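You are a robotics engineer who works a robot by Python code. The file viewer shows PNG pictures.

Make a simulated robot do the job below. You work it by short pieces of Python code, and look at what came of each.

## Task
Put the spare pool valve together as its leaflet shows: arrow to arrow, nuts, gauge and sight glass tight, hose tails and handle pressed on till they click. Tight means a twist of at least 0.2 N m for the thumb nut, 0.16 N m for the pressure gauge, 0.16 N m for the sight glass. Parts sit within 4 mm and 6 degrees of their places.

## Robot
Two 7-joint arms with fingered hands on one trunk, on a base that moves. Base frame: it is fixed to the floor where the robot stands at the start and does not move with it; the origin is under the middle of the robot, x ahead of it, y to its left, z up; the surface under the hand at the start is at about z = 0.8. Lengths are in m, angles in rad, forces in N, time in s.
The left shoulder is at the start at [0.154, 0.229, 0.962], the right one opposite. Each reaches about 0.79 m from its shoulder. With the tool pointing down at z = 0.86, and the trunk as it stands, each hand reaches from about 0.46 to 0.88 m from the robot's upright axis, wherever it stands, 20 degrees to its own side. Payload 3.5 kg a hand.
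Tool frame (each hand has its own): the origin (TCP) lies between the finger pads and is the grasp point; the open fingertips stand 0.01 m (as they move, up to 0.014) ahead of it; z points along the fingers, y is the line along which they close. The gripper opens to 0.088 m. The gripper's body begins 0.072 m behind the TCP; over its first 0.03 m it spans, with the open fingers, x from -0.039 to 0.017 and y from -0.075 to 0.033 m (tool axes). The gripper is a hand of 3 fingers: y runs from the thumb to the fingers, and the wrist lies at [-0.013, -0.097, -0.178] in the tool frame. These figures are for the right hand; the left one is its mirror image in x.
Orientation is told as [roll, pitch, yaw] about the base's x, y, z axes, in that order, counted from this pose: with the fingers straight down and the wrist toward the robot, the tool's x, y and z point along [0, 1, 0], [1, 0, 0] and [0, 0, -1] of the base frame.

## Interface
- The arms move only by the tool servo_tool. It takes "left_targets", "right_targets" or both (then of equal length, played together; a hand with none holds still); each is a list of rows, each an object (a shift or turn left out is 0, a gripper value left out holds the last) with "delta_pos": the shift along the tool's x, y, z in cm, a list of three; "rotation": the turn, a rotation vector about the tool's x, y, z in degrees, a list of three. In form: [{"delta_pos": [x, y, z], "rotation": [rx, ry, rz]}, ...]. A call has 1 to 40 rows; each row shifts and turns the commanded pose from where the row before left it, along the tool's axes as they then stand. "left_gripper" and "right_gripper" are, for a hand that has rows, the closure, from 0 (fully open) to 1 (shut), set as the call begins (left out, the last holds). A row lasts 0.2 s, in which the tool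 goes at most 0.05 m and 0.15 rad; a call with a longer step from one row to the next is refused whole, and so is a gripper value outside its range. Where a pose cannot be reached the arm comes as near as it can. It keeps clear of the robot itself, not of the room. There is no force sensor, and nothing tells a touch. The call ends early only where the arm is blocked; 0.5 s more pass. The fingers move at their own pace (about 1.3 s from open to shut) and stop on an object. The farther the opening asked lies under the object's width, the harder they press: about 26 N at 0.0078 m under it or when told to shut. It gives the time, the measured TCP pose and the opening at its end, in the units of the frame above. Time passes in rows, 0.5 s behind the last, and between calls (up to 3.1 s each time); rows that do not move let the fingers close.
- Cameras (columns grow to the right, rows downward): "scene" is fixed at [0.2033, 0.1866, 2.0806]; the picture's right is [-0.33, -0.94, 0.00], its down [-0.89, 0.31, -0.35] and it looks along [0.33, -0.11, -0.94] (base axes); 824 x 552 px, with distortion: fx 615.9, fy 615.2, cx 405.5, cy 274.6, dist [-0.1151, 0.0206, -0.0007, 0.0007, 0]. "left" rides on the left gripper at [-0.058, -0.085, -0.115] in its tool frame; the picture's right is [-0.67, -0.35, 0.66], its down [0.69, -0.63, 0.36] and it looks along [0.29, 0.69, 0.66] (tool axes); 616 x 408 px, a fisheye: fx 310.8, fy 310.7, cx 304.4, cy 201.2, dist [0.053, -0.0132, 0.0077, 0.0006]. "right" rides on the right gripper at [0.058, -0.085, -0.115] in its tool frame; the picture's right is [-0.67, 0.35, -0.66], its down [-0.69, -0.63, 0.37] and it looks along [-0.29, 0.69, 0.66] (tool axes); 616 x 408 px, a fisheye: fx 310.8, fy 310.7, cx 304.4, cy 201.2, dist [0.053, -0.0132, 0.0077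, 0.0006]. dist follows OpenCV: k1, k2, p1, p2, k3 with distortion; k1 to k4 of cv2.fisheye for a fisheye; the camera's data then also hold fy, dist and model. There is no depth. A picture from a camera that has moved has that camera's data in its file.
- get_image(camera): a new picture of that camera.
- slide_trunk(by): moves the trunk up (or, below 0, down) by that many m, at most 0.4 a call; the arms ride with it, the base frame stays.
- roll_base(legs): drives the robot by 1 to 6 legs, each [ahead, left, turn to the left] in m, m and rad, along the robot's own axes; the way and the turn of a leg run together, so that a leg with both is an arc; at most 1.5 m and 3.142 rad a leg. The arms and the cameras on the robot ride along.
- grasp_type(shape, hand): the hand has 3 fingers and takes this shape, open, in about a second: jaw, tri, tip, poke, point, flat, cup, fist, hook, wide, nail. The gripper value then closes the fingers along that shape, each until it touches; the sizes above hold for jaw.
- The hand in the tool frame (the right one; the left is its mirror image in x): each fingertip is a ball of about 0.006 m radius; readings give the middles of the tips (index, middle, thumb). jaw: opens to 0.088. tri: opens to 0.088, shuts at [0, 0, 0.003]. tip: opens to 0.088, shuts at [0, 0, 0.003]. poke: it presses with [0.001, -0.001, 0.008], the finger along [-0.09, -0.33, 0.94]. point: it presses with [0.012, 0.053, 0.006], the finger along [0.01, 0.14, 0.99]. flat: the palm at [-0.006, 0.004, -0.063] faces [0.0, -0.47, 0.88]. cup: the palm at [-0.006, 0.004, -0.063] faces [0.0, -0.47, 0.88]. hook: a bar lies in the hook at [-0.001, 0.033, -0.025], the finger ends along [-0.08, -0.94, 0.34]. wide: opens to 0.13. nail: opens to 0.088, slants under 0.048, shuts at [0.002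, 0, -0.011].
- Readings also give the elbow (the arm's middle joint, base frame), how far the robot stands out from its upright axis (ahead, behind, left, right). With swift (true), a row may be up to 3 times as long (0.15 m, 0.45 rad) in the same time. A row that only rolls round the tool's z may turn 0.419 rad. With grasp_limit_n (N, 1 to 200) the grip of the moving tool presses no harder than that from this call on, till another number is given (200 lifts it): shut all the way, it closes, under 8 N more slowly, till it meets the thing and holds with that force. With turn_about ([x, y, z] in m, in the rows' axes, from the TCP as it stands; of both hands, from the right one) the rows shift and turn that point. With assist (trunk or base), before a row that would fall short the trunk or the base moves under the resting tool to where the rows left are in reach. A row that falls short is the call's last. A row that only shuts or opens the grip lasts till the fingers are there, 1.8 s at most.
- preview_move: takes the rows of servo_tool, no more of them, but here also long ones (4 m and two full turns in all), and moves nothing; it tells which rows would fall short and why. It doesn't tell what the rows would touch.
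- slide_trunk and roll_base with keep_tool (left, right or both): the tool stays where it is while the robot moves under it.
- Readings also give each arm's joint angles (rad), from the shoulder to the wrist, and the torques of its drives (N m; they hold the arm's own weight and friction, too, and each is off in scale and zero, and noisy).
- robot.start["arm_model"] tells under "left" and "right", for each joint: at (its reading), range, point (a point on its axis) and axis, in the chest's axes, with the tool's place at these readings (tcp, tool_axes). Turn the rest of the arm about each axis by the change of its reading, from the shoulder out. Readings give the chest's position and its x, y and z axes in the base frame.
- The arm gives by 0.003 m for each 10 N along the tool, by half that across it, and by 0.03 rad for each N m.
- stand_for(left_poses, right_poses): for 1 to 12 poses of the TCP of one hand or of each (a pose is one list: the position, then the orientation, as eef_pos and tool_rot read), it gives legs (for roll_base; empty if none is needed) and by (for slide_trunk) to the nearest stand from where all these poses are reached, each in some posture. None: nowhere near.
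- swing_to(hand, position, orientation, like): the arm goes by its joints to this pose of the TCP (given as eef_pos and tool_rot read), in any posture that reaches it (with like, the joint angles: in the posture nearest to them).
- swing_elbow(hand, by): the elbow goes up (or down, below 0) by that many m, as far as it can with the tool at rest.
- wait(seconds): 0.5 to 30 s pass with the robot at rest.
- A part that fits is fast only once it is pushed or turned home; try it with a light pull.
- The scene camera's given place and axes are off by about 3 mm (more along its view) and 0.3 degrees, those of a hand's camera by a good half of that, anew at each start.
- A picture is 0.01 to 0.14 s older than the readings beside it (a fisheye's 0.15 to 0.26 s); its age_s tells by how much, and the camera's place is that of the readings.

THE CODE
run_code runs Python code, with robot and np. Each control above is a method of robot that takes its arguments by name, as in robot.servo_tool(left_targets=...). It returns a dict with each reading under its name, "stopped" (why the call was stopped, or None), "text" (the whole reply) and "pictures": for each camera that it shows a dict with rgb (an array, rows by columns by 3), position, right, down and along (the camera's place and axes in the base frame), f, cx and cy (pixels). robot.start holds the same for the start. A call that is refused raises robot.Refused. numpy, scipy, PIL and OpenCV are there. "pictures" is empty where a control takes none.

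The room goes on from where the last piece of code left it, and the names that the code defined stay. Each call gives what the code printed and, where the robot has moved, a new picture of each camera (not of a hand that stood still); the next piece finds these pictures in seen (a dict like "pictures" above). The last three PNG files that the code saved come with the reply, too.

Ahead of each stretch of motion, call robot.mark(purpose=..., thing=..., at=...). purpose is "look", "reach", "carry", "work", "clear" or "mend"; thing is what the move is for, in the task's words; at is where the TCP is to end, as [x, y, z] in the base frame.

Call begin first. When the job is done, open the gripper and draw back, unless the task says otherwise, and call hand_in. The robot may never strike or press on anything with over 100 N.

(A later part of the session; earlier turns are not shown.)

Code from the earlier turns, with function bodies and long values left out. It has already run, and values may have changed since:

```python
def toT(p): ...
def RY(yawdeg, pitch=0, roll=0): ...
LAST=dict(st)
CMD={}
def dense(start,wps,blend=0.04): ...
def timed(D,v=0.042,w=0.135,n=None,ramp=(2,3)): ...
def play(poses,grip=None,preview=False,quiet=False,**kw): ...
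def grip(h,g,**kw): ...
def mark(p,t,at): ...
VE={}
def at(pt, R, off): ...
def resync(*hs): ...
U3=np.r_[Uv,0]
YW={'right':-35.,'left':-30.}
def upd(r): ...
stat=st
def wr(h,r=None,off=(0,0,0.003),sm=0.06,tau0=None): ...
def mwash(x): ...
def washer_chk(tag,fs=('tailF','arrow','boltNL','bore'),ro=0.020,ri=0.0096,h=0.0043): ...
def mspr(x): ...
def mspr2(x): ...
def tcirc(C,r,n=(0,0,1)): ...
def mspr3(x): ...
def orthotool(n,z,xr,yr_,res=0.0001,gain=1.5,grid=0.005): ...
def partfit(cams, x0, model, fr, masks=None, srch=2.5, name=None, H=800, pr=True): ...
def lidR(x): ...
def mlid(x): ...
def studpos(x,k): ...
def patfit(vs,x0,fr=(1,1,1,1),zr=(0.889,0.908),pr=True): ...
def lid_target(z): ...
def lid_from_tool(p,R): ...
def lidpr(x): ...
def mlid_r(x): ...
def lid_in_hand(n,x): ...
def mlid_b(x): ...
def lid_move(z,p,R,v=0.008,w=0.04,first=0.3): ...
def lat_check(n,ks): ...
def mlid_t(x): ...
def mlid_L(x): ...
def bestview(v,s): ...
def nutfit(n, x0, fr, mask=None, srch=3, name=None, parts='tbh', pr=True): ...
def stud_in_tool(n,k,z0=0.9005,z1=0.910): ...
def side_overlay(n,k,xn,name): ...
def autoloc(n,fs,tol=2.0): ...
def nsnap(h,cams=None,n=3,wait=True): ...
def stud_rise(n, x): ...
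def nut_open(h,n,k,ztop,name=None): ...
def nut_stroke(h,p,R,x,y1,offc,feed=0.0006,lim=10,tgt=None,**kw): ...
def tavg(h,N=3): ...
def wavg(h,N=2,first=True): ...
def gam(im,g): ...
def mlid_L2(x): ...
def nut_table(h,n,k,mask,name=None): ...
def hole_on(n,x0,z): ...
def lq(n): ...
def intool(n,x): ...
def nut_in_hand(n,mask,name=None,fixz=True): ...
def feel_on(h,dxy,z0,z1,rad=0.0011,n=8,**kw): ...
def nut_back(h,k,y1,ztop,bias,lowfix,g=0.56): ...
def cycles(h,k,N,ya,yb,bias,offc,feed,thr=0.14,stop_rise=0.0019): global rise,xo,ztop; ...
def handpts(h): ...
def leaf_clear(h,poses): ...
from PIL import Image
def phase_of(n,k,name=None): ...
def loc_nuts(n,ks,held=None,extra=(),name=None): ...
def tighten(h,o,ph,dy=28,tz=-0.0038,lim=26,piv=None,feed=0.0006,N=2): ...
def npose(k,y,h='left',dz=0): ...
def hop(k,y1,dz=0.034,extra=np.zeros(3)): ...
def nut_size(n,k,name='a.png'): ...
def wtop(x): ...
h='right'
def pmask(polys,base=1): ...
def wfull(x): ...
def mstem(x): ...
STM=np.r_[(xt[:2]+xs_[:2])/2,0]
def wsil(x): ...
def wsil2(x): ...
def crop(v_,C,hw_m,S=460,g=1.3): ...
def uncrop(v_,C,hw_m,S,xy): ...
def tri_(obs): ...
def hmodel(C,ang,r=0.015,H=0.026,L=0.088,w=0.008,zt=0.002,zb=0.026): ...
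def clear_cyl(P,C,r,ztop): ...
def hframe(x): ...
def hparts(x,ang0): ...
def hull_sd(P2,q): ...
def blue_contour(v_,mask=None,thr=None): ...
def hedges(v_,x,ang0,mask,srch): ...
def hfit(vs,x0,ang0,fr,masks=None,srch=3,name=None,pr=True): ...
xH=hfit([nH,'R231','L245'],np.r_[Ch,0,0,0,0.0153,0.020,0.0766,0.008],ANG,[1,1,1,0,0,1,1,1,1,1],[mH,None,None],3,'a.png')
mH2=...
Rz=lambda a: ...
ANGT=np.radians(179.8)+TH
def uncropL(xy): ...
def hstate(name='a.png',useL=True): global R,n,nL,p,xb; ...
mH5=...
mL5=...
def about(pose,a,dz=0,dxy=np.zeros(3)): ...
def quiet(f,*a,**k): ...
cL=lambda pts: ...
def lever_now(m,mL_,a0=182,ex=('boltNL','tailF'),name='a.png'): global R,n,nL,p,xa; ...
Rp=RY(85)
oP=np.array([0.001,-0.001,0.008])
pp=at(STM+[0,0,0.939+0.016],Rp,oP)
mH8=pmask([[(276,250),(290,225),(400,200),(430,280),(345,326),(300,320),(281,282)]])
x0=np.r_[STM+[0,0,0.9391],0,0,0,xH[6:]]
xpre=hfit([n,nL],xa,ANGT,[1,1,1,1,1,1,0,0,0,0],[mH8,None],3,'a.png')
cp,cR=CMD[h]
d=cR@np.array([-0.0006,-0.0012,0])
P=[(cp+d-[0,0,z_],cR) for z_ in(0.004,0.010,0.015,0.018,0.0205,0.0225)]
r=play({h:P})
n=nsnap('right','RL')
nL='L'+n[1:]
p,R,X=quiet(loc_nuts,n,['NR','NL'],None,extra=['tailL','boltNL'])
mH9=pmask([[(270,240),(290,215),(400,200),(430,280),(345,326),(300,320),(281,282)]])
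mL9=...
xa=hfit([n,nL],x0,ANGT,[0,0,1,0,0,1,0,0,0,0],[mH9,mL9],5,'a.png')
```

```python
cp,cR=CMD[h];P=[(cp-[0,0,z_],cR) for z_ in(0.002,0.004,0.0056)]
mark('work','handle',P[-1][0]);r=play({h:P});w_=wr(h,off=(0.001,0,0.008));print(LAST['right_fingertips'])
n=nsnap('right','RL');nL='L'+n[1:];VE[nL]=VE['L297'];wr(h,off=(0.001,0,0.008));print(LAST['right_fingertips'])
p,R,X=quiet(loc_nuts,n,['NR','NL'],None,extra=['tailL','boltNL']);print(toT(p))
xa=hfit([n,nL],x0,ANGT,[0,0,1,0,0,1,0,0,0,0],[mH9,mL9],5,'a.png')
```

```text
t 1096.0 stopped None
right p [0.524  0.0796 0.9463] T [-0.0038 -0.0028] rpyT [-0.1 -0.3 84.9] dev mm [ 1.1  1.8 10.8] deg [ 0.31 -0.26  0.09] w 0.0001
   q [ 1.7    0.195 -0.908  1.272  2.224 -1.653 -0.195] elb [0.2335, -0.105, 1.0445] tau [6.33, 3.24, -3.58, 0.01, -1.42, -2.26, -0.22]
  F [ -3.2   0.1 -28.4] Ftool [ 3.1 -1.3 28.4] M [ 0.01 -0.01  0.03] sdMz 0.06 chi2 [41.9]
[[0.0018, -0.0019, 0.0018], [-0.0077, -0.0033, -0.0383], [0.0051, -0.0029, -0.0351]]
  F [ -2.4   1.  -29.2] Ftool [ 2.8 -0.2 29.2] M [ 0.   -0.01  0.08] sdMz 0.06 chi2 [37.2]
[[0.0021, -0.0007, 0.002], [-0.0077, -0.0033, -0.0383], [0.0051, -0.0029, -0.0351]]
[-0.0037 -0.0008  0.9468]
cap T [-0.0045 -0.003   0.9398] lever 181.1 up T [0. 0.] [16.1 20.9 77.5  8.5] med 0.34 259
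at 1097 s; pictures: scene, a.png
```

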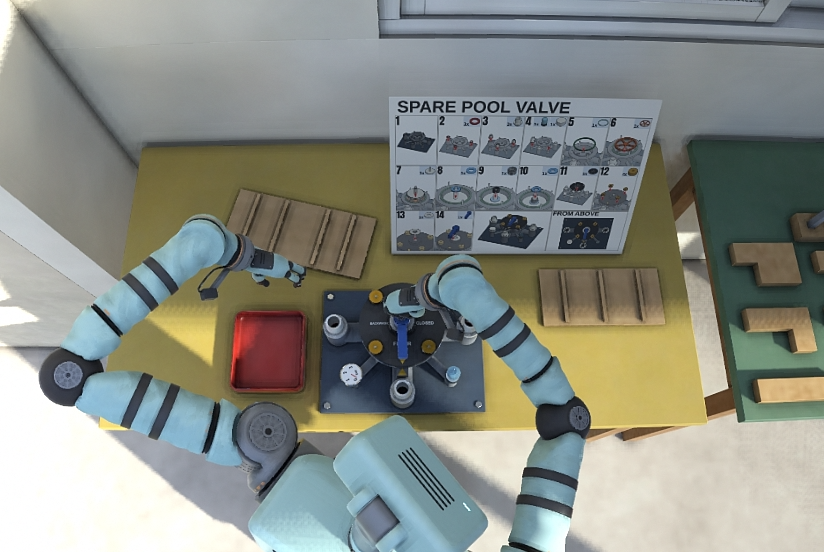

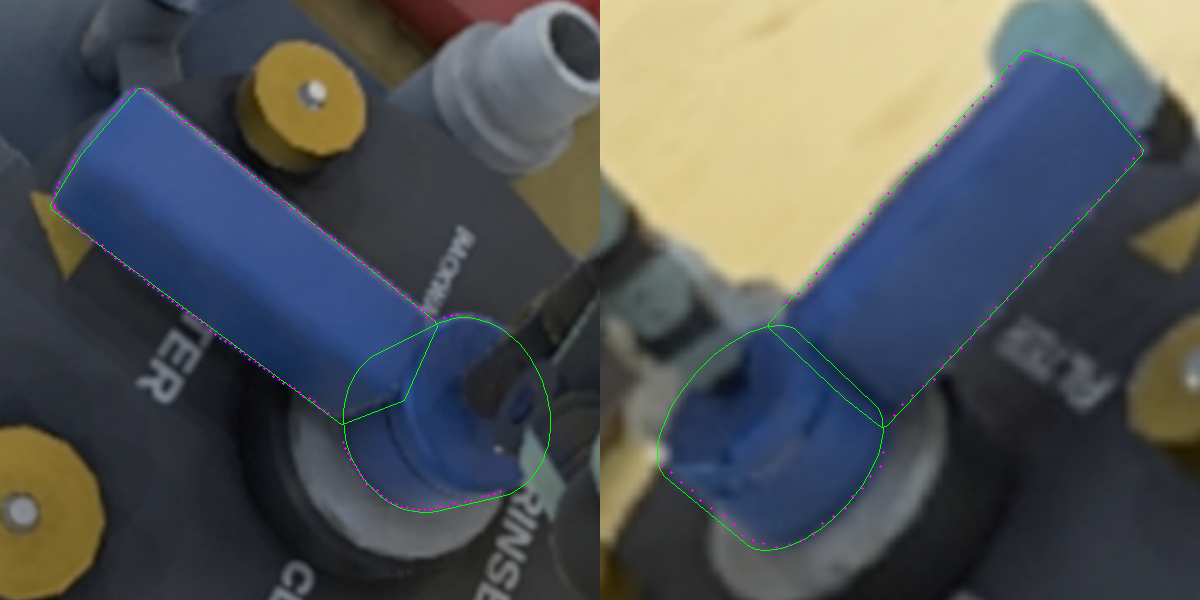

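```python
cp,cR=CMD[h];Rg=RY(90);pg=at(STM+[0,0,0.9395],Rg,[-0.0018,-0.001,-0.006])+np.array([-0.0004,-0.001,0]);up_=pg+[0,0,0.031]
P=[(cp+[0,0,z_],cR) for z_ in(0.005,0.012,0.019)]+[((cp+[0,0,0.026]+up_)/2,RY(87.5)),(up_,Rg)]
mark('reach','handle',pg);r=play({h:P},quiet=True);YW[h]=90
r=upd(robot.grasp_type(shape='jaw',hand='right'));print(r['right_fingertips'])
resync(h);cp,cR=CMD[h]
P=[(cp+(pg-cp)*[min(1,2*f),min(1,2*f),f],Rg) for f in(0.1,0.3,0.55,0.78,0.93,1)]
r=play({h:P},{h:0.44});stat(h)
n=nsnap('right','RL');nL='L'+n[1:];VE[nL]=VE['L297']
p,R,X=quiet(loc_nuts,n,['NR','NL'],None,extra=['tailL','boltNL']);print(toT(p))
xa=hfit([n],x0,ANGT,[0,0,1,0,0,1,0,0,0,0],[mH2],5,'a.png');xpre2=xa.copy();print('cap in tool',intool(n,xa))
```

```text
[[0.0031, 0.0453, 0.0044], [-0.0094, 0.0432, 0.004], [0.0011, -0.0468, 0.0019]]
t 1100.7 stopped None
right p [0.5215 0.0795 0.9347] T [-0.0061 -0.0037] rpyT [ 0.3  0.  89.9] dev mm [ 0.  -0.7  1.2] deg [ 0.09  0.27 -0.08] w 0.0498
   q [ 1.688  0.173 -0.908  1.237  2.265 -1.71  -0.272] elb [0.2371, -0.0998, 1.0406] tau [15.96, 3.93, 7.98, 1.38, 0.18, 0.37, -0.03]
yaw 90 tau [15.96, 3.93, 7.98, 1.38, 0.18, 0.37, -0.03] dev [ 0.  -0.7  1.2] tips [[5.1, 31.1], [-9.5, 30.6], [0.0, -30.7]]
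[-0.0059 -0.003   0.934 ]
cap T [-0.0045 -0.003   0.94  ] lever 181.2 up T [0. 0.] [16.1 20.9 77.5  8.5] med 0.38 174
cap in tool [-0.0013  0.     -0.0061]
at 1101 s; pictures: scene, right, a.png
```

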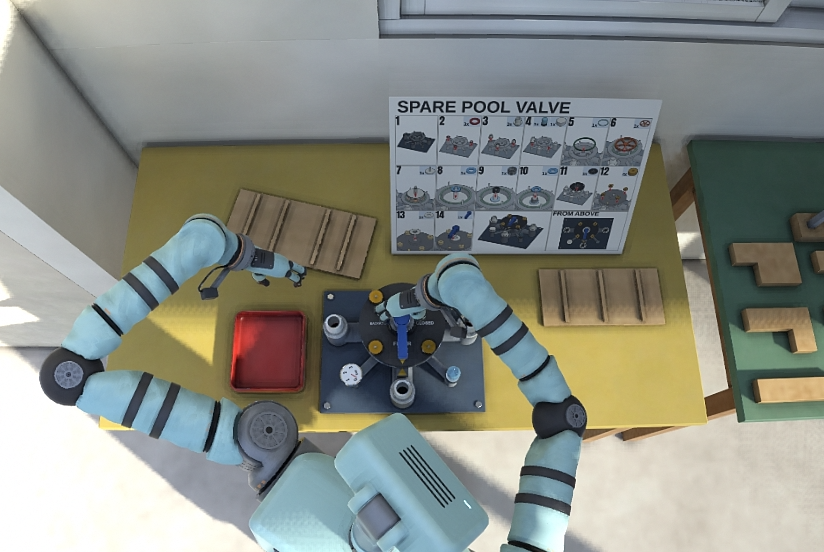

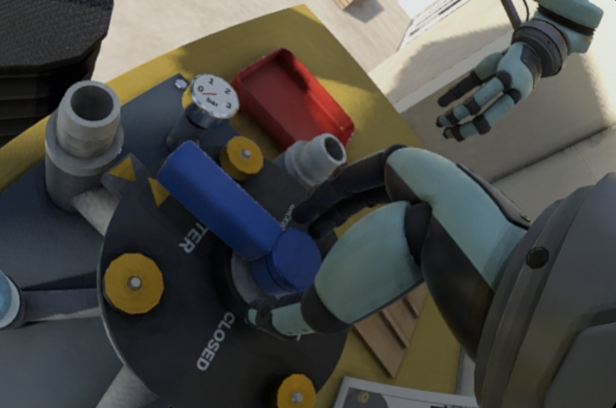

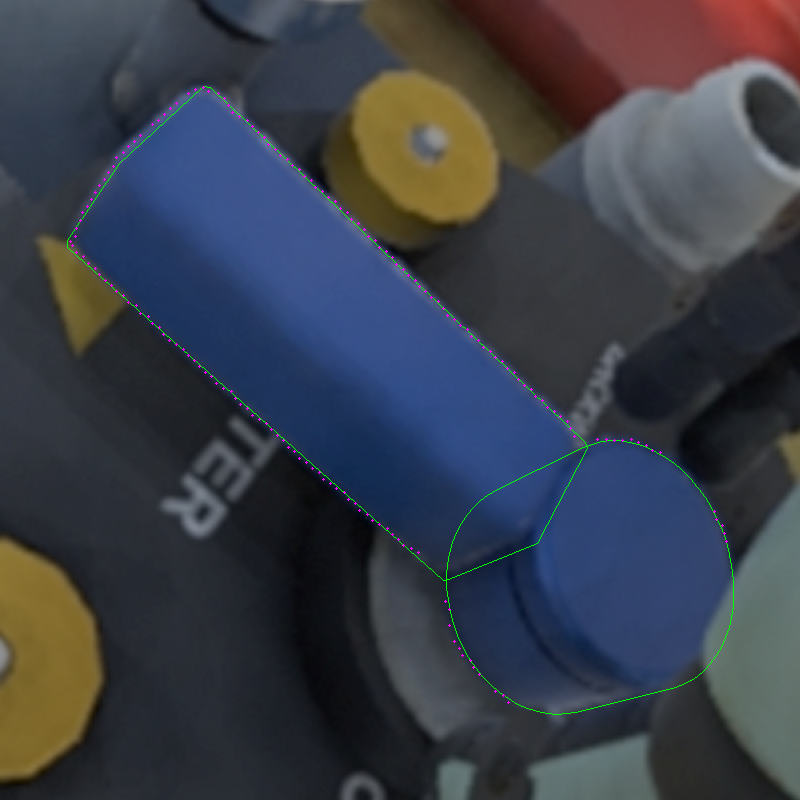

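```python
cp,cR=CMD[h];mark('work','handle',cp+[0,0,0.004])
r=grip(h,1.0,grasp_limit_n=13);wr(h)
r=play({h:[(cp+[0,0,z_],cR) for z_ in(0.0015,0.003,0.004)]});w_=wr(h);stat(h)
n=nsnap('right','RL');nL='L'+n[1:];VE[nL]=VE['L297'];wr(h)
p,R,X=quiet(loc_nuts,n,['NR','NL'],None,extra=['tailL','boltNL']);print(toT(p))
xa=hfit([n,nL],x0,ANGT,[0,0,1,0,0,1,0,0,0,0],[mH5,mL5],6,'a.png');print('cap in tool',intool(n,xa))
```

```text
t 1102.9 stopped None
right p [0.5224 0.0801 0.9318] T [-0.0055 -0.0028] rpyT [ 0.3  0.  89.9] dev mm [ 0.9 -0.1 -1.7] deg [ 0.09  0.27 -0.08] w 0.0247
   q [ 1.686  0.173 -0.908  1.241  2.264 -1.709 -0.272] elb [0.2371, -0.0998, 1.0406] tau [15.98, 4.54, 9.65, 0.76, 0.08, 0.35, -0.11]
tips [[0.005, 0.0168, 0.0027], [-0.0099, 0.0179, 0.0031], [0.0, -0.0192, 0.0015]]
  F [ 1.1 -1.8  2.8] Ftool [-1.7 -1.4 -2.7] M [0.03 0.01 0.04] sdMz 0.05 chi2 [3.8]
t 1103.8 stopped None
right p [0.5205 0.0795 0.9353] T [-0.0071 -0.004 ] rpyT [ 0.3  0.  89.9] dev mm [-1.  -0.7 -2.2] deg [ 0.09  0.27 -0.08] w 0.0233
   q [ 1.689  0.176 -0.908  1.244  2.269 -1.71  -0.267] elb [0.2366, -0.1018, 1.0398] tau [18.4, 5.33, 12.83, 1.61, 0.56, 0.84, 0.02]
  F [ 0.2 -2.7 11.1] Ftool [ -1.   -2.5 -11. ] M [ 0.01 -0.   -0.03] sdMz 0.05 chi2 [7.7]
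yaw 90 tau [18.4, 5.33, 12.83, 1.61, 0.56, 0.84, 0.02] dev [-1.  -0.7 -2.2] tips [[5.0, 16.8], [-9.5, 17.8], [0.0, -19.2]]
  F [-0.   0.1 -0.4] Ftool [0.  0.1 0.4] M [0.   0.01 0.04] sdMz 0.06 chi2 [2.3]
[-0.0064 -0.0025  0.9376]
cap T [-0.0045 -0.003   0.9435] lever 181.8 up T [0. 0.] [16.1 20.9 77.5  8.5] med 0.42 219
cap in tool [-0.0018 -0.0005 -0.0059]
at 1104 s; pictures: scene, right, a.png
```

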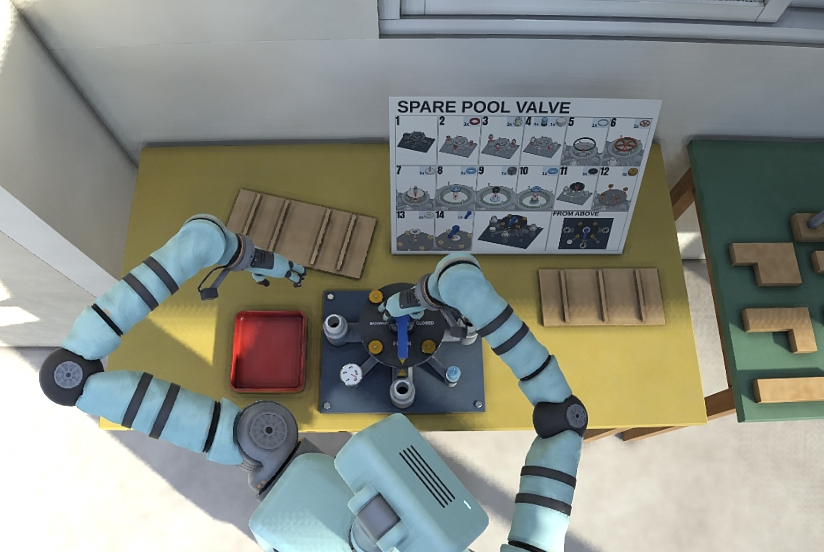

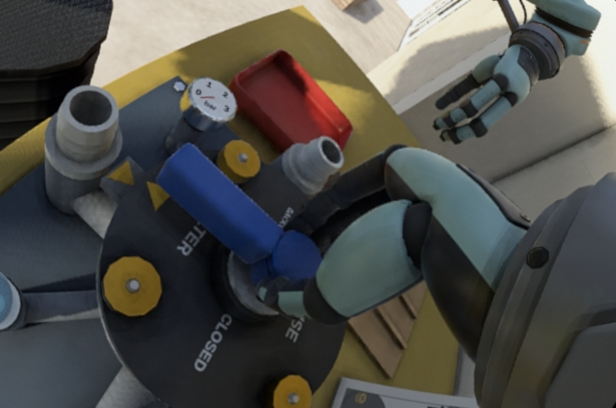

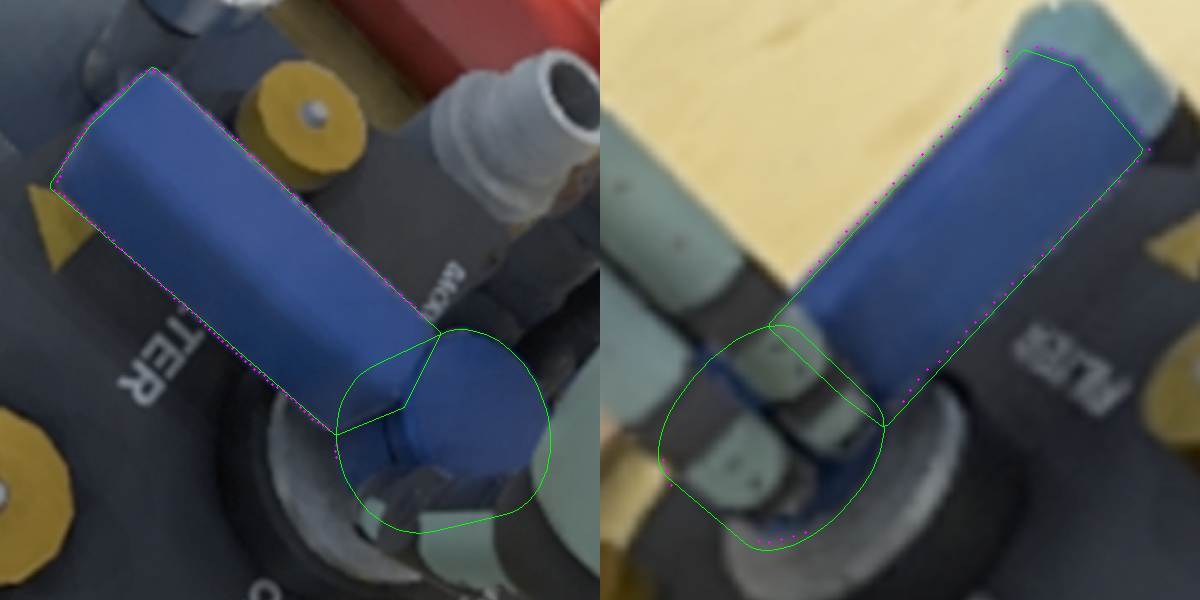

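```python
cp,cR=CMD[h];dxy=np.array([0.0004,0.0002,0])
P=[about((cp,cR),a_,z_,dxy*f) for a_,z_,f in((0,0.004,0),(-0.3,0.010,0.3),(-0.8,0.015,0.7),(-1.2,0.017,1),(-1.2,0.017,1),(-1.2,0.014,1),(-1.2,0.010,1),(-1.2,0.006,1),(-1.2,0.002,1),(-1.2,-0.0015,1),(-1.2,-0.0042,1))]
mark('mend','handle',P[-1][0]);r=play({h:P});w_=wr(h);stat(h)
n=nsnap('right','RL');nL='L'+n[1:];VE[nL]=VE['L297'];wr(h)
p,R,X=quiet(loc_nuts,n,['NR','NL'],None,extra=['tailL','boltNL']);print(toT(p))
xa=hfit([n,nL],x0,ANGT,[0,0,1,0,0,1,0,0,0,0],[mH5,mL5],6,'a.png');print('cap in tool',intool(n,xa))
```

```text
t 1106.9 stopped None
right p [0.5221 0.0798 0.9346] T [-0.0057 -0.0032] rpyT [ 0.5 -0.1 89. ] dev mm [ 0.2 -0.6  1.3] deg [0.21 0.41 0.2 ] w 0.0186
   q [ 1.688  0.173 -0.909  1.243  2.255 -1.698 -0.255] elb [0.2362, -0.0993, 1.0357] tau [15.85, 4.28, 8.03, 0.59, -0.26, 0.18, -0.16]
  F [ 2.1 -1.5 -0.6] Ftool [-2.5 -0.7  0.6] M [0.   0.01 0.05] sdMz 0.05 chi2 [1.7]
yaw 90 tau [15.85, 4.28, 8.03, 0.59, -0.26, 0.18, -0.16] dev [ 0.2 -0.6  1.3] tips [[5.1, 12.7], [-9.8, 14.9], [1.2, -17.6]]
  F [ 2.6 -1.2 -0.9] Ftool [-2.9 -0.3  0.9] M [ 0.02 -0.01 -0.  ] sdMz 0.05 chi2 [2.3]
[-0.0056 -0.0018  0.9344]
cap T [-0.0045 -0.003   0.943 ] lever 183.6 up T [0. 0.] [16.1 20.9 77.5  8.5] med 0.62 207
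cap in tool [-0.0011 -0.0012 -0.0085]
at 1107 s; pictures: scene, right, a.png
```

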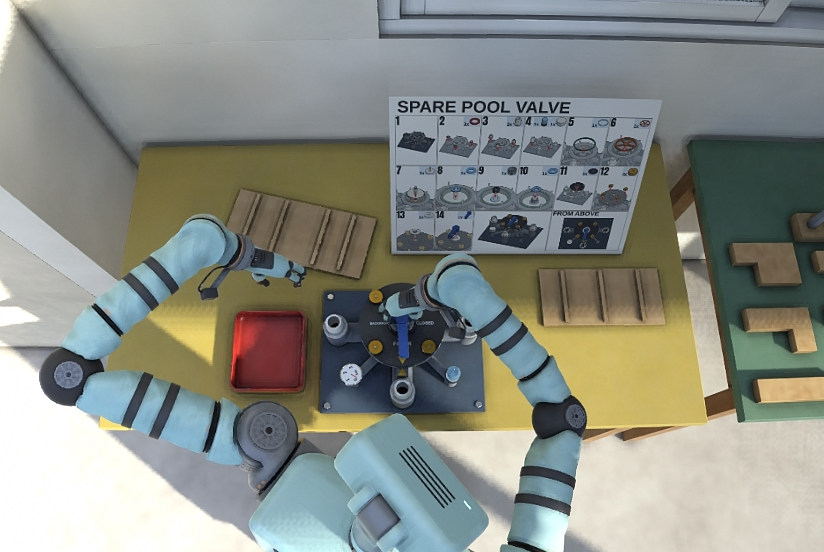

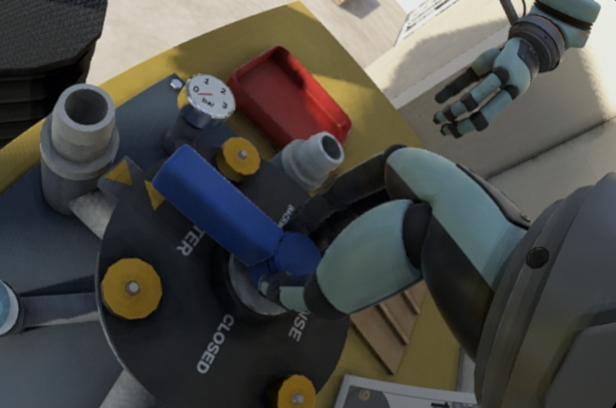

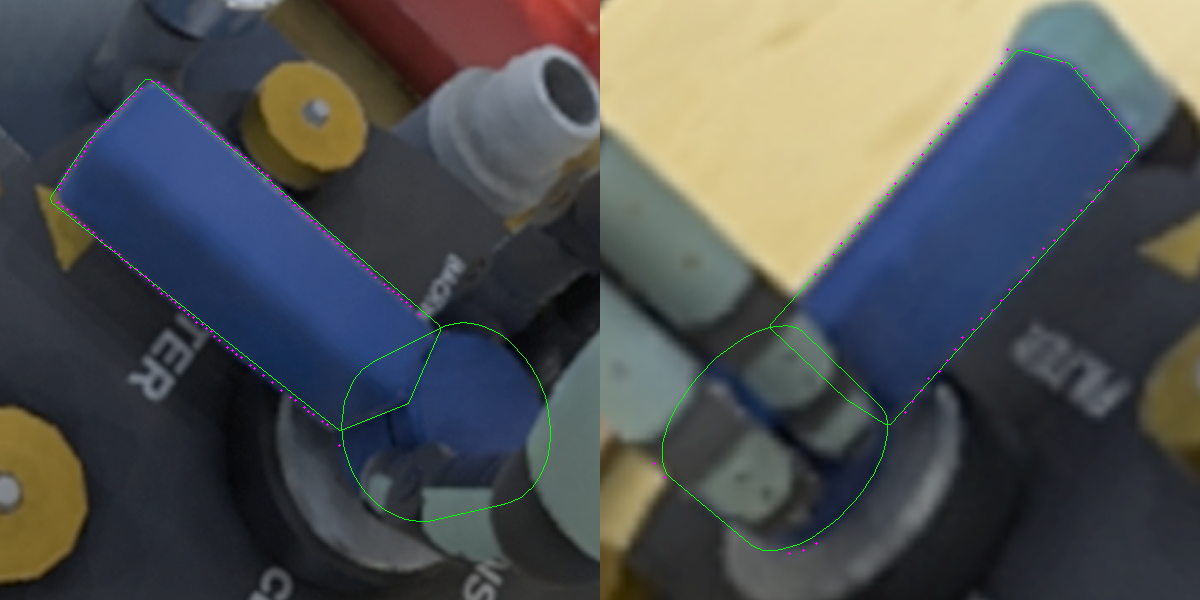

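```python
xb=hfit([n,nL],xa,ANGT,[1,1,1,1,1,1,0,0,0,0],[mH5,mL5],4,'a.png');print(intool(n,xb))
Image.fromarray(np.hstack([crop(n,STM+[0,0,0.93]-0.005*U3,0.04,700,1.6),crop(nL,STM+[0,0,0.93]-0.005*U3,0.04,700,1.6)])).save('b.png')
```

```text
cap T [-0.0041 -0.0038  0.9419] lever 182.5 up T [0.02  0.031] [16.1 20.9 77.5  8.5] med 0.25 222
[-0.0016 -0.002  -0.0075]
at 1107 s; pictures: a.png, b.png
```

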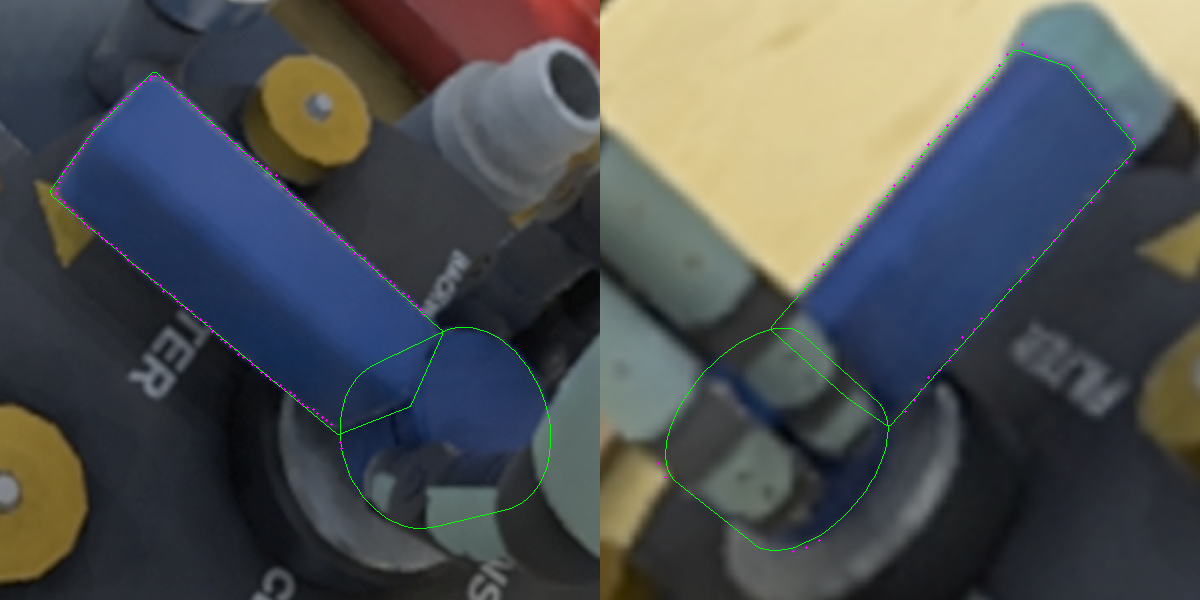

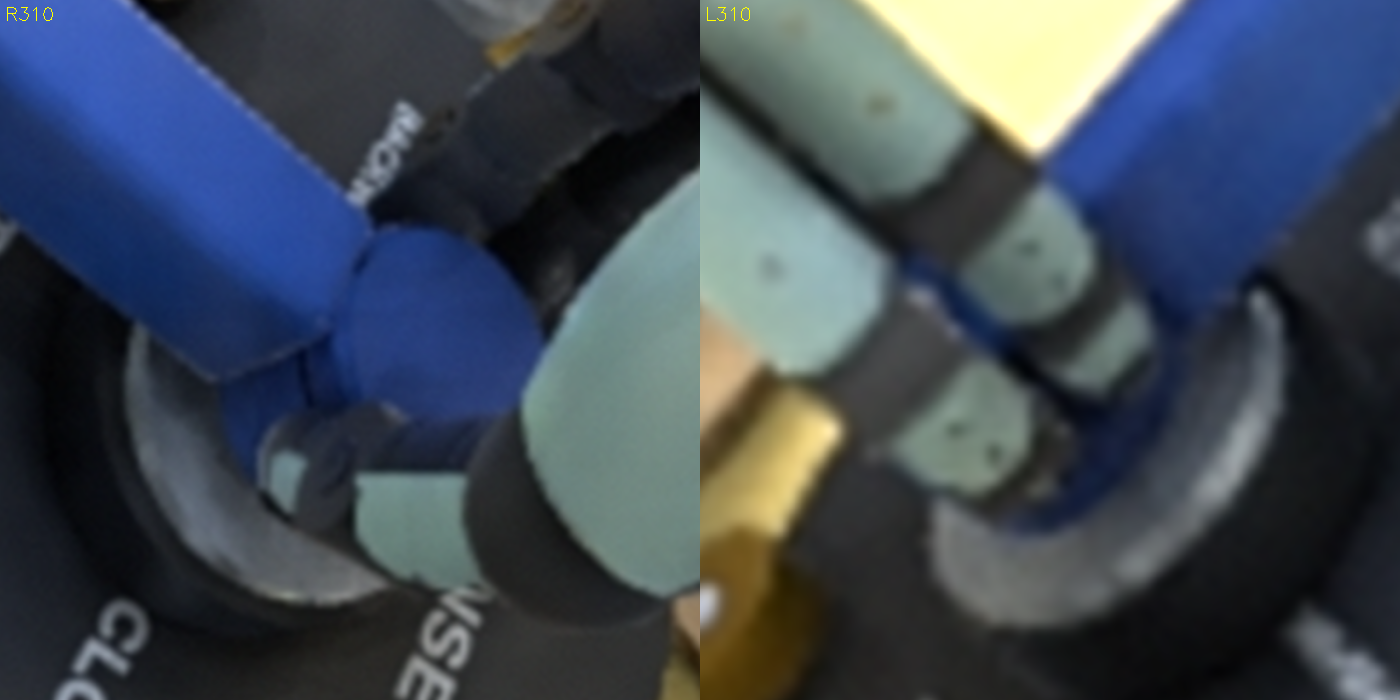

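```python
cp,cR=CMD[h];dxy=np.array([-0.0004,0.0003,0])
P=[about((cp,cR),-2*f,-0.0032*f,dxy*f) for f in(0.35,0.75,1)]
mark('mend','handle',P[-1][0]);r=play({h:P});w_=wr(h);stat(h)
n=nsnap('right','RL');nL='L'+n[1:];VE[nL]=VE['L297']
p,R,X=quiet(loc_nuts,n,['NR','NL'],None,extra=['tailL','boltNL']);print(toT(p))
xa=hfit([n,nL],x0,ANGT,[0,0,1,0,0,1,0,0,0,0],[mH5,mL5],6);xb=hfit([n,nL],xa,ANGT,[1,1,1,1,1,1,0,0,0,0],[mH5,mL5],3,'a.png')
```

```text
t 1108.1 stopped None
right p [0.5225 0.0807 0.9327] T [-0.0056 -0.0022] rpyT [ 0.2 -0.2 87.3] dev mm [ 1.  -0.1  2.6] deg [0.22 0.1  0.48] w 0.0184
   q [ 1.677  0.18  -0.913  1.264  2.225 -1.67  -0.234] elb [0.237, -0.1027, 1.0374] tau [14.13, 4.57, 7.59, -0.11, -0.95, 0.0, -0.27]
  F [ 4.7 -2.4 -4. ] Ftool [-5.3 -0.5  4. ] M [ 0.01 -0.    0.04] sdMz 0.06 chi2 [0.8]
yaw 90 tau [14.13, 4.57, 7.59, -0.11, -0.95, 0.0, -0.27] dev [ 1.  -0.1  2.6] tips [[5.1, 12.7], [-8.9, 15.8], [1.4, -16.7]]
[-0.0059 -0.0012  0.9326]
cap T [-0.0045 -0.003   0.9411] lever 181.7 up T [0. 0.] [16.1 20.9 77.5  8.5] med 0.52 212
cap T [-0.0045 -0.0042  0.9407] lever 180.6 up T [ 0.01  -0.001] [16.1 20.9 77.5  8.5] med 0.23 213
at 1109 s; pictures: scene, a.png
```

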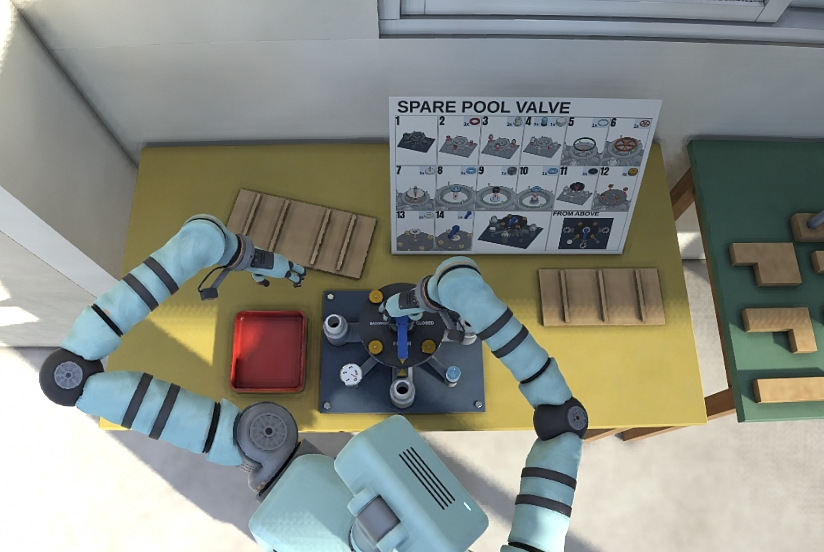

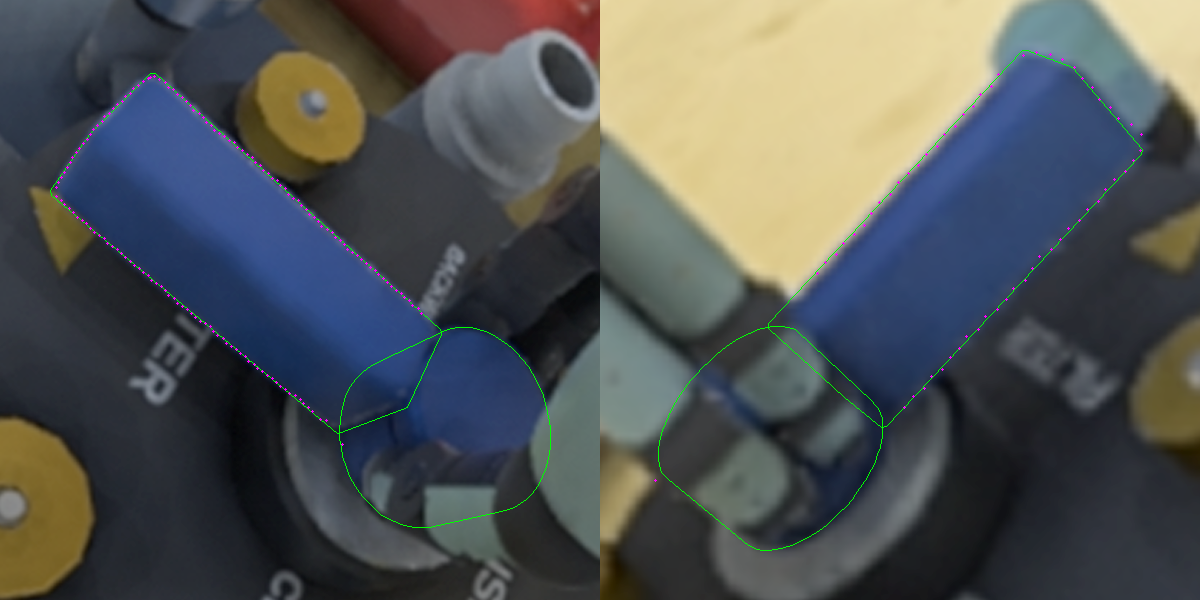

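```python
cp,cR=CMD[h];Rp=RY(87);oP=np.array([0.0018,-0.0005,0.008]);pp=at(STM+[0,0,0.9395+0.017],Rp,oP)+np.array([-0.0003,-0.001,0])
fix=np.array([-0.0012,0.0006,0.001])
P=[(cp+fix*0.6,cR),(cp+fix,cR)]+timed(dense((cp+fix,cR),[(cp+fix+[0,0,0.022],cR),(pp,Rp)],0.008),0.016,0.1,None,(1,2))
mark('reach','handle',pp);r=play({h:P},{h:0.46},quiet=True);YW[h]=87
r=upd(robot.grasp_type(shape='poke',hand='right'))
n=nsnap('right','RL');nL='L'+n[1:];VE[nL]=VE['L297'];print(LAST['right_fingertips'])
p,R,X=quiet(loc_nuts,n,['NR','NL','FR'],None,extra=['tailL','boltNL'])
xa=hfit([n,nL],x0,ANGT,[0,0,1,0,0,1,0,0,0,0],[mH8,None],5)
xpre=hfit([n,nL],xa,ANGT,[1,1,1,1,1,1,0,0,0,0],[mH8,None],3,'a.png');print('cap in tool',intool(n,xa),toT(p))
```

```text
[[0.0026, 0.0004, 0.003], [-0.0079, -0.003, -0.0393], [0.0052, -0.002, -0.0345]]
cap T [-0.0045 -0.003   0.939 ] lever 181.0 up T [0. 0.] [16.1 20.9 77.5  8.5] med 0.33 305
cap T [-0.0046 -0.0029  0.9391] lever 180.9 up T [0.    0.023] [16.1 20.9 77.5  8.5] med 0.3 308
cap in tool [ 0.0033 -0.0016  0.0253] [-0.001  -0.0015  0.9643]
at 1112 s; pictures: scene, right, a.png
```

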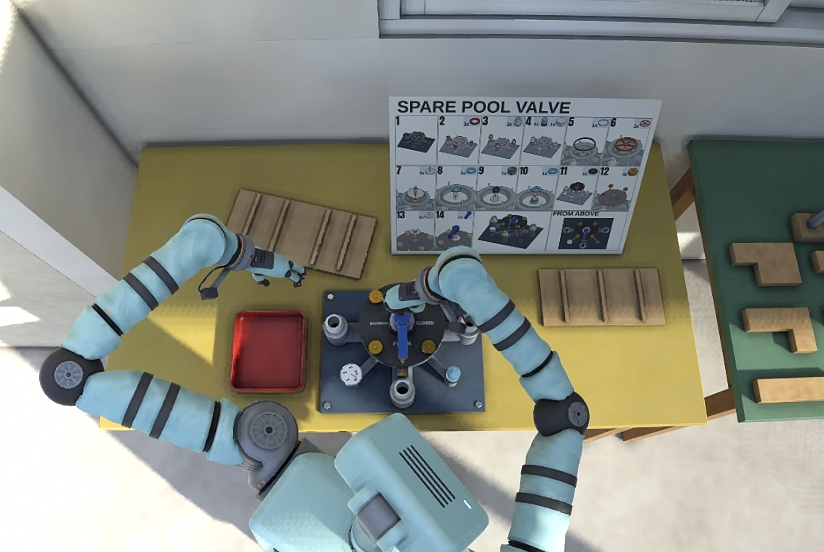

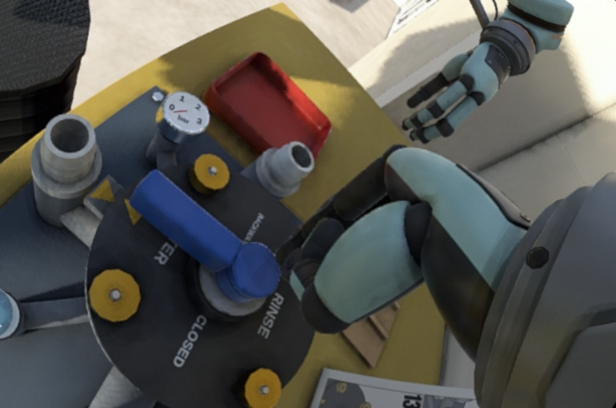

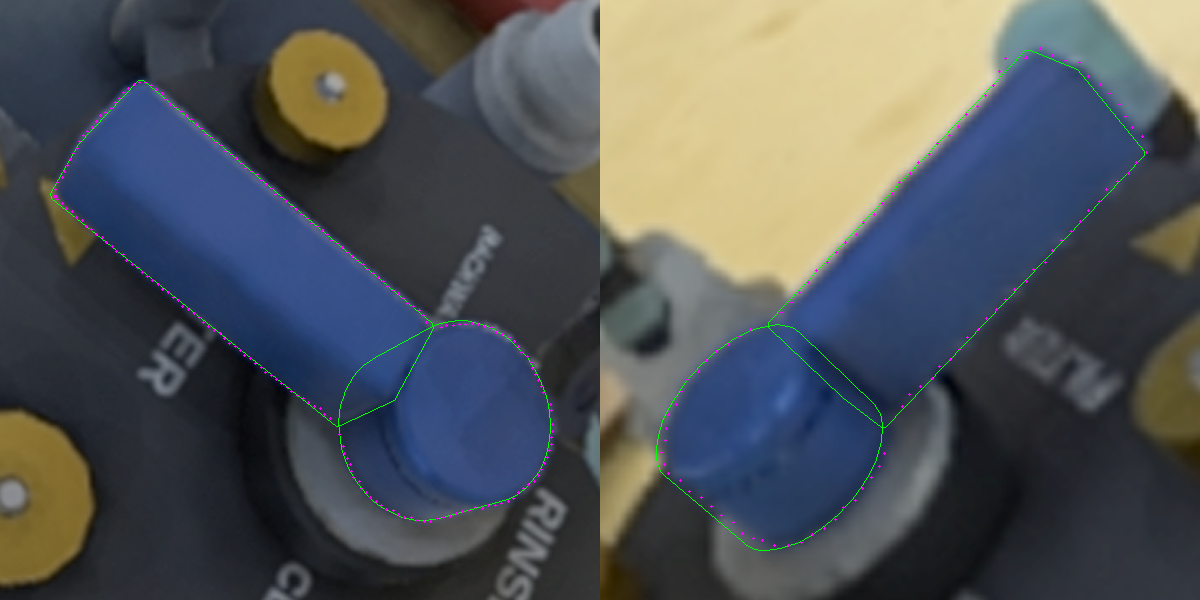

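```python
resync(h);cp,cR=CMD[h];d=cR@np.array([0.0012,-0.0016,0]);d[2]=0
P=[(cp+d*f-[0,0,z_],cR) for z_,f in((0.004,0.6),(0.010,1),(0.015,1),(0.0185,1),(0.022,1),(0.0255,1),(0.029,1),(0.0315,1))]
mark('work','handle',P[-1][0]);r=play({h:P});w_=wr(h,off=(0.001,0,0.008));print(LAST['right_fingertips'])
n=nsnap('right','RL');nL='L'+n[1:];VE[nL]=VE['L297'];wr(h,off=(0.001,0,0.008));print(LAST['right_fingertips'])
p,R,X=quiet(loc_nuts,n,['NR','NL'],None,extra=['tailL','boltNL']);print(toT(p))
xa=hfit([n,nL],x0,ANGT,[0,0,1,0,0,1,0,0,0,0],[mH9,mL9],5,'a.png')
```

```text
t 1114.3 stopped None
right p [0.5233 0.0806 0.9445] T [-0.0048 -0.002 ] rpyT [ 0.3 -0.5 87.2] dev mm [-1.2  2.8 11.8] deg [ 0.52 -0.1   0.06] w 0.0003
   q [ 1.702  0.182 -0.899  1.244  2.253 -1.684 -0.23 ] elb [0.2374, -0.1018, 1.0439] tau [3.63, 3.03, -6.1, -0.12, -1.68, -2.94, -0.31]
  F [ -5.2   0.2 -34.8] Ftool [ 5.  -1.9 34.8] M [ 0.03 -0.01  0.15] sdMz 0.06 chi2 [52.9]
[[0.0029, -0.0045, 0.0014], [-0.0079, -0.003, -0.0393], [0.0045, -0.0044, -0.0339]]
  F [ -4.5   1.5 -36.7] Ftool [ 4.7 -0.5 36.7] M [ 0.   -0.    0.09] sdMz 0.06 chi2 [61.7]
[[0.0021, -0.0029, 0.0022], [-0.0079, -0.003, -0.0393], [0.0047, -0.0027, -0.0336]]
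[-0.0041 -0.0023  0.9459]
cap T [-0.0045 -0.003   0.9389] lever 181.1 up T [0. 0.] [16.1 20.9 77.5  8.5] med 0.41 262
at 1115 s; pictures: scene, right, a.png
```

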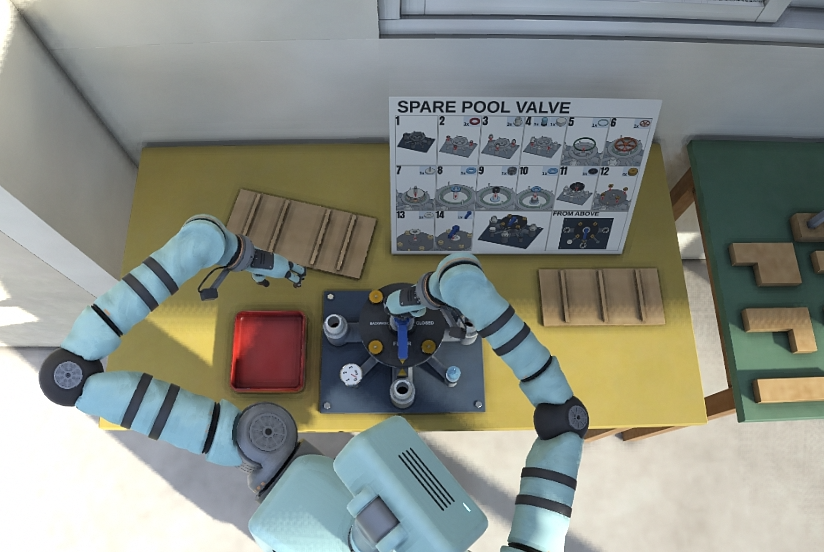

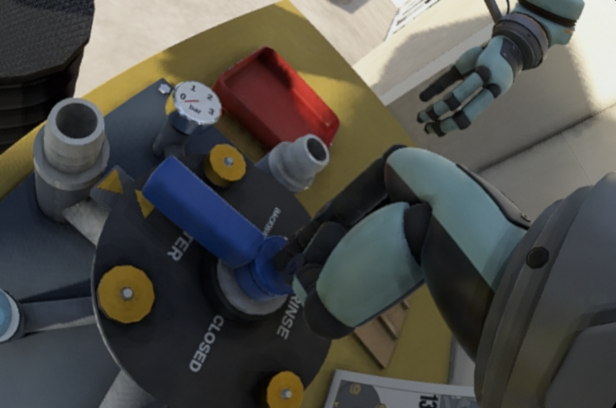

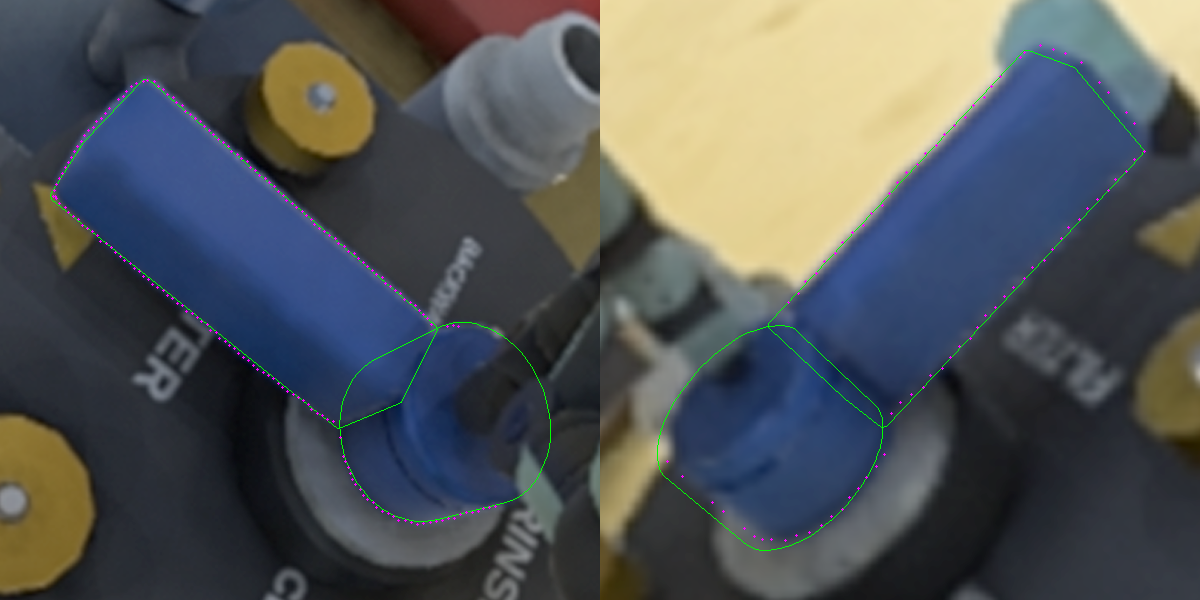

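```python
cp,cR=CMD[h];Rg=RY(90);pg=at(STM+[0,0,0.9392],Rg,[-0.0018,-0.001,-0.006])+np.array([-0.0004,-0.001,0]);up_=pg+[0,0,0.031]
P=[(cp+[0,0,z_],cR) for z_ in(0.006,0.014,0.022)]+[((cp+[0,0,0.029]+up_)/2,RY(88.5)),(up_,Rg)]
mark('reach','handle',pg);r=play({h:P},quiet=True);YW[h]=90
r=upd(robot.grasp_type(shape='jaw',hand='right'))
resync(h);cp,cR=CMD[h]
P=[(cp+(pg-cp)*[min(1,2*f),min(1,2*f),f],Rg) for f in(0.1,0.3,0.55,0.78,0.93,1)]
r=play({h:P},{h:0.44});stat(h)
n=nsnap('right','RL');nL='L'+n[1:];VE[nL]=VE['L297']
p,R,X=quiet(loc_nuts,n,['NR','NL'],None,extra=['tailL','boltNL']);print(toT(p))
xa=hfit([n],x0,ANGT,[0,0,1,0,0,1,0,0,0,0],[mH2],5,'a.png');xpre2=xa.copy();print('cap in tool',intool(n,xa))
```

```text
t 1119.6 stopped None
right p [0.5201 0.0821 0.9323] T [-0.0083 -0.0017] rpyT [-0.1 -0.1 90.3] dev mm [-1.4  1.9 -0.9] deg [ 0.04 -0.07  0.32] w 0.0493
   q [ 1.682  0.168 -0.906  1.25   2.255 -1.705 -0.269] elb [0.2345, -0.1002, 1.0358] tau [15.76, 3.05, 8.3, 1.28, 0.14, 0.34, -0.04]
yaw 90 tau [15.76, 3.05, 8.3, 1.28, 0.14, 0.34, -0.04] dev [-1.4  1.9 -0.9] tips [[5.0, 31.3], [-9.0, 31.0], [-0.5, -30.6]]
[-0.0077  0.0009  0.9328]
cap T [-0.0045 -0.003   0.939 ] lever 181.1 up T [0. 0.] [16.1 20.9 77.5  8.5] med 0.41 174
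cap in tool [-0.0032 -0.0038 -0.0062]
at 1120 s; pictures: scene, right, a.png
```

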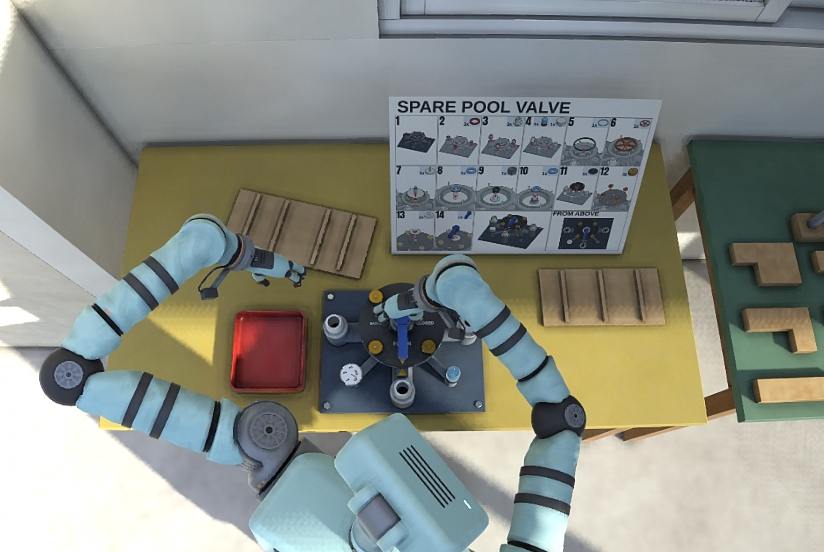

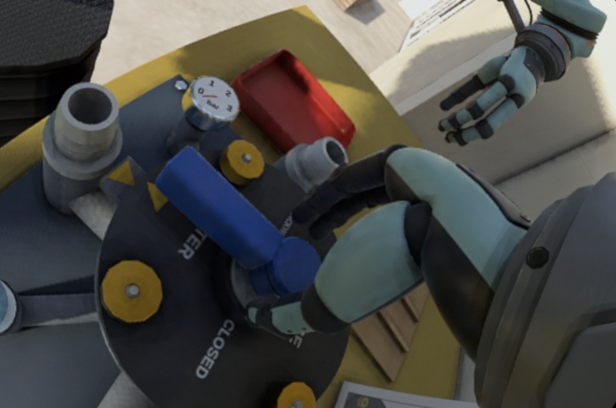

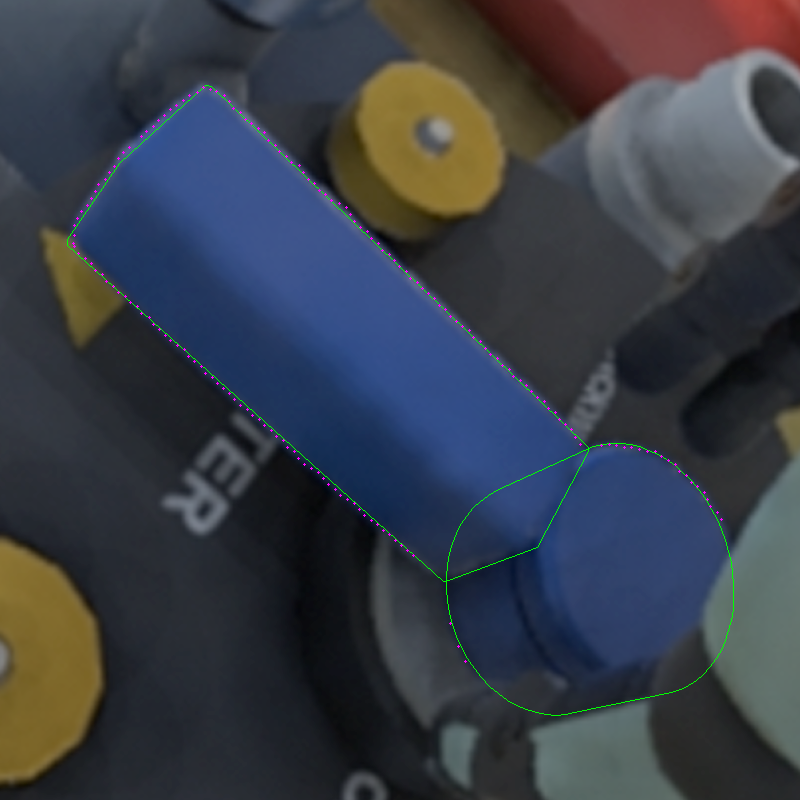

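```python
resync(h);cp,cR=CMD[h];p1=cp+cR@np.array([-0.0015,-0.0024,0]);mark('work','handle',p1+[0,0,0.0015])
r=play({h:[(p1,cR),(p1,cR)]},{h:1.0},grasp_limit_n=5,quiet=True);stat(h);w0=wavg(h,1)
dz=float(np.clip((4.2-w0[2])*0.00036,0,0.002));print('lift',dz)
r=play({h:[(p1+[0,0,dz*f],cR) for f in(0.5,1)]},quiet=True);stat(h);w_=wr(h)
n=nsnap('right','RL');nL='L'+n[1:];VE[nL]=VE['L297'];w_=wr(h)
p,R,X=quiet(loc_nuts,n,['NR','NL'],None,extra=['tailL','boltNL']);print(toT(p))
xa=hfit([n,nL],x0,ANGT,[0,0,1,0,0,1,0,0,0,0],[mH5,mL5],6,'a.png');print('cap in tool',intool(n,xa))
```

```text
yaw 90 tau [15.62, 3.27, 8.14, 1.24, 0.18, 0.29, -0.02] dev [-0.3  0.2 -0.8] tips [[5.1, 20.4], [-9.3, 21.3], [-0.1, -23.0]]
  F [ 0.4 -0.2  0.3] Ftool [-0.5 -0.1 -0.3] M [ 0.   -0.    0.01] sdMz 0.05 chi2 [0.3]
lift 0.0014076246296884146
yaw 90 tau [16.78, 5.03, 9.89, 0.76, -0.08, 0.31, -0.11] dev [ 0.4 -1.5  0.4] tips [[5.1, 16.4], [-9.7, 18.5], [1.2, -19.7]]
  F [ 1.4 -2.8  3.9] Ftool [-2.2 -2.2 -3.9] M [0.01 0.   0.02] sdMz 0.06 chi2 [0.8]
  F [ 1.6 -2.6  3.5] Ftool [-2.4 -2.  -3.5] M [-0.    0.    0.04] sdMz 0.06 chi2 [0.3]
[-0.0057 -0.0026  0.9343]
cap T [-0.0045 -0.003   0.9398] lever 181.3 up T [0. 0.] [16.1 20.9 77.5  8.5] med 0.52 218
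cap in tool [-0.0011 -0.0003 -0.0055]
at 1123 s; pictures: scene, right, a.png
```

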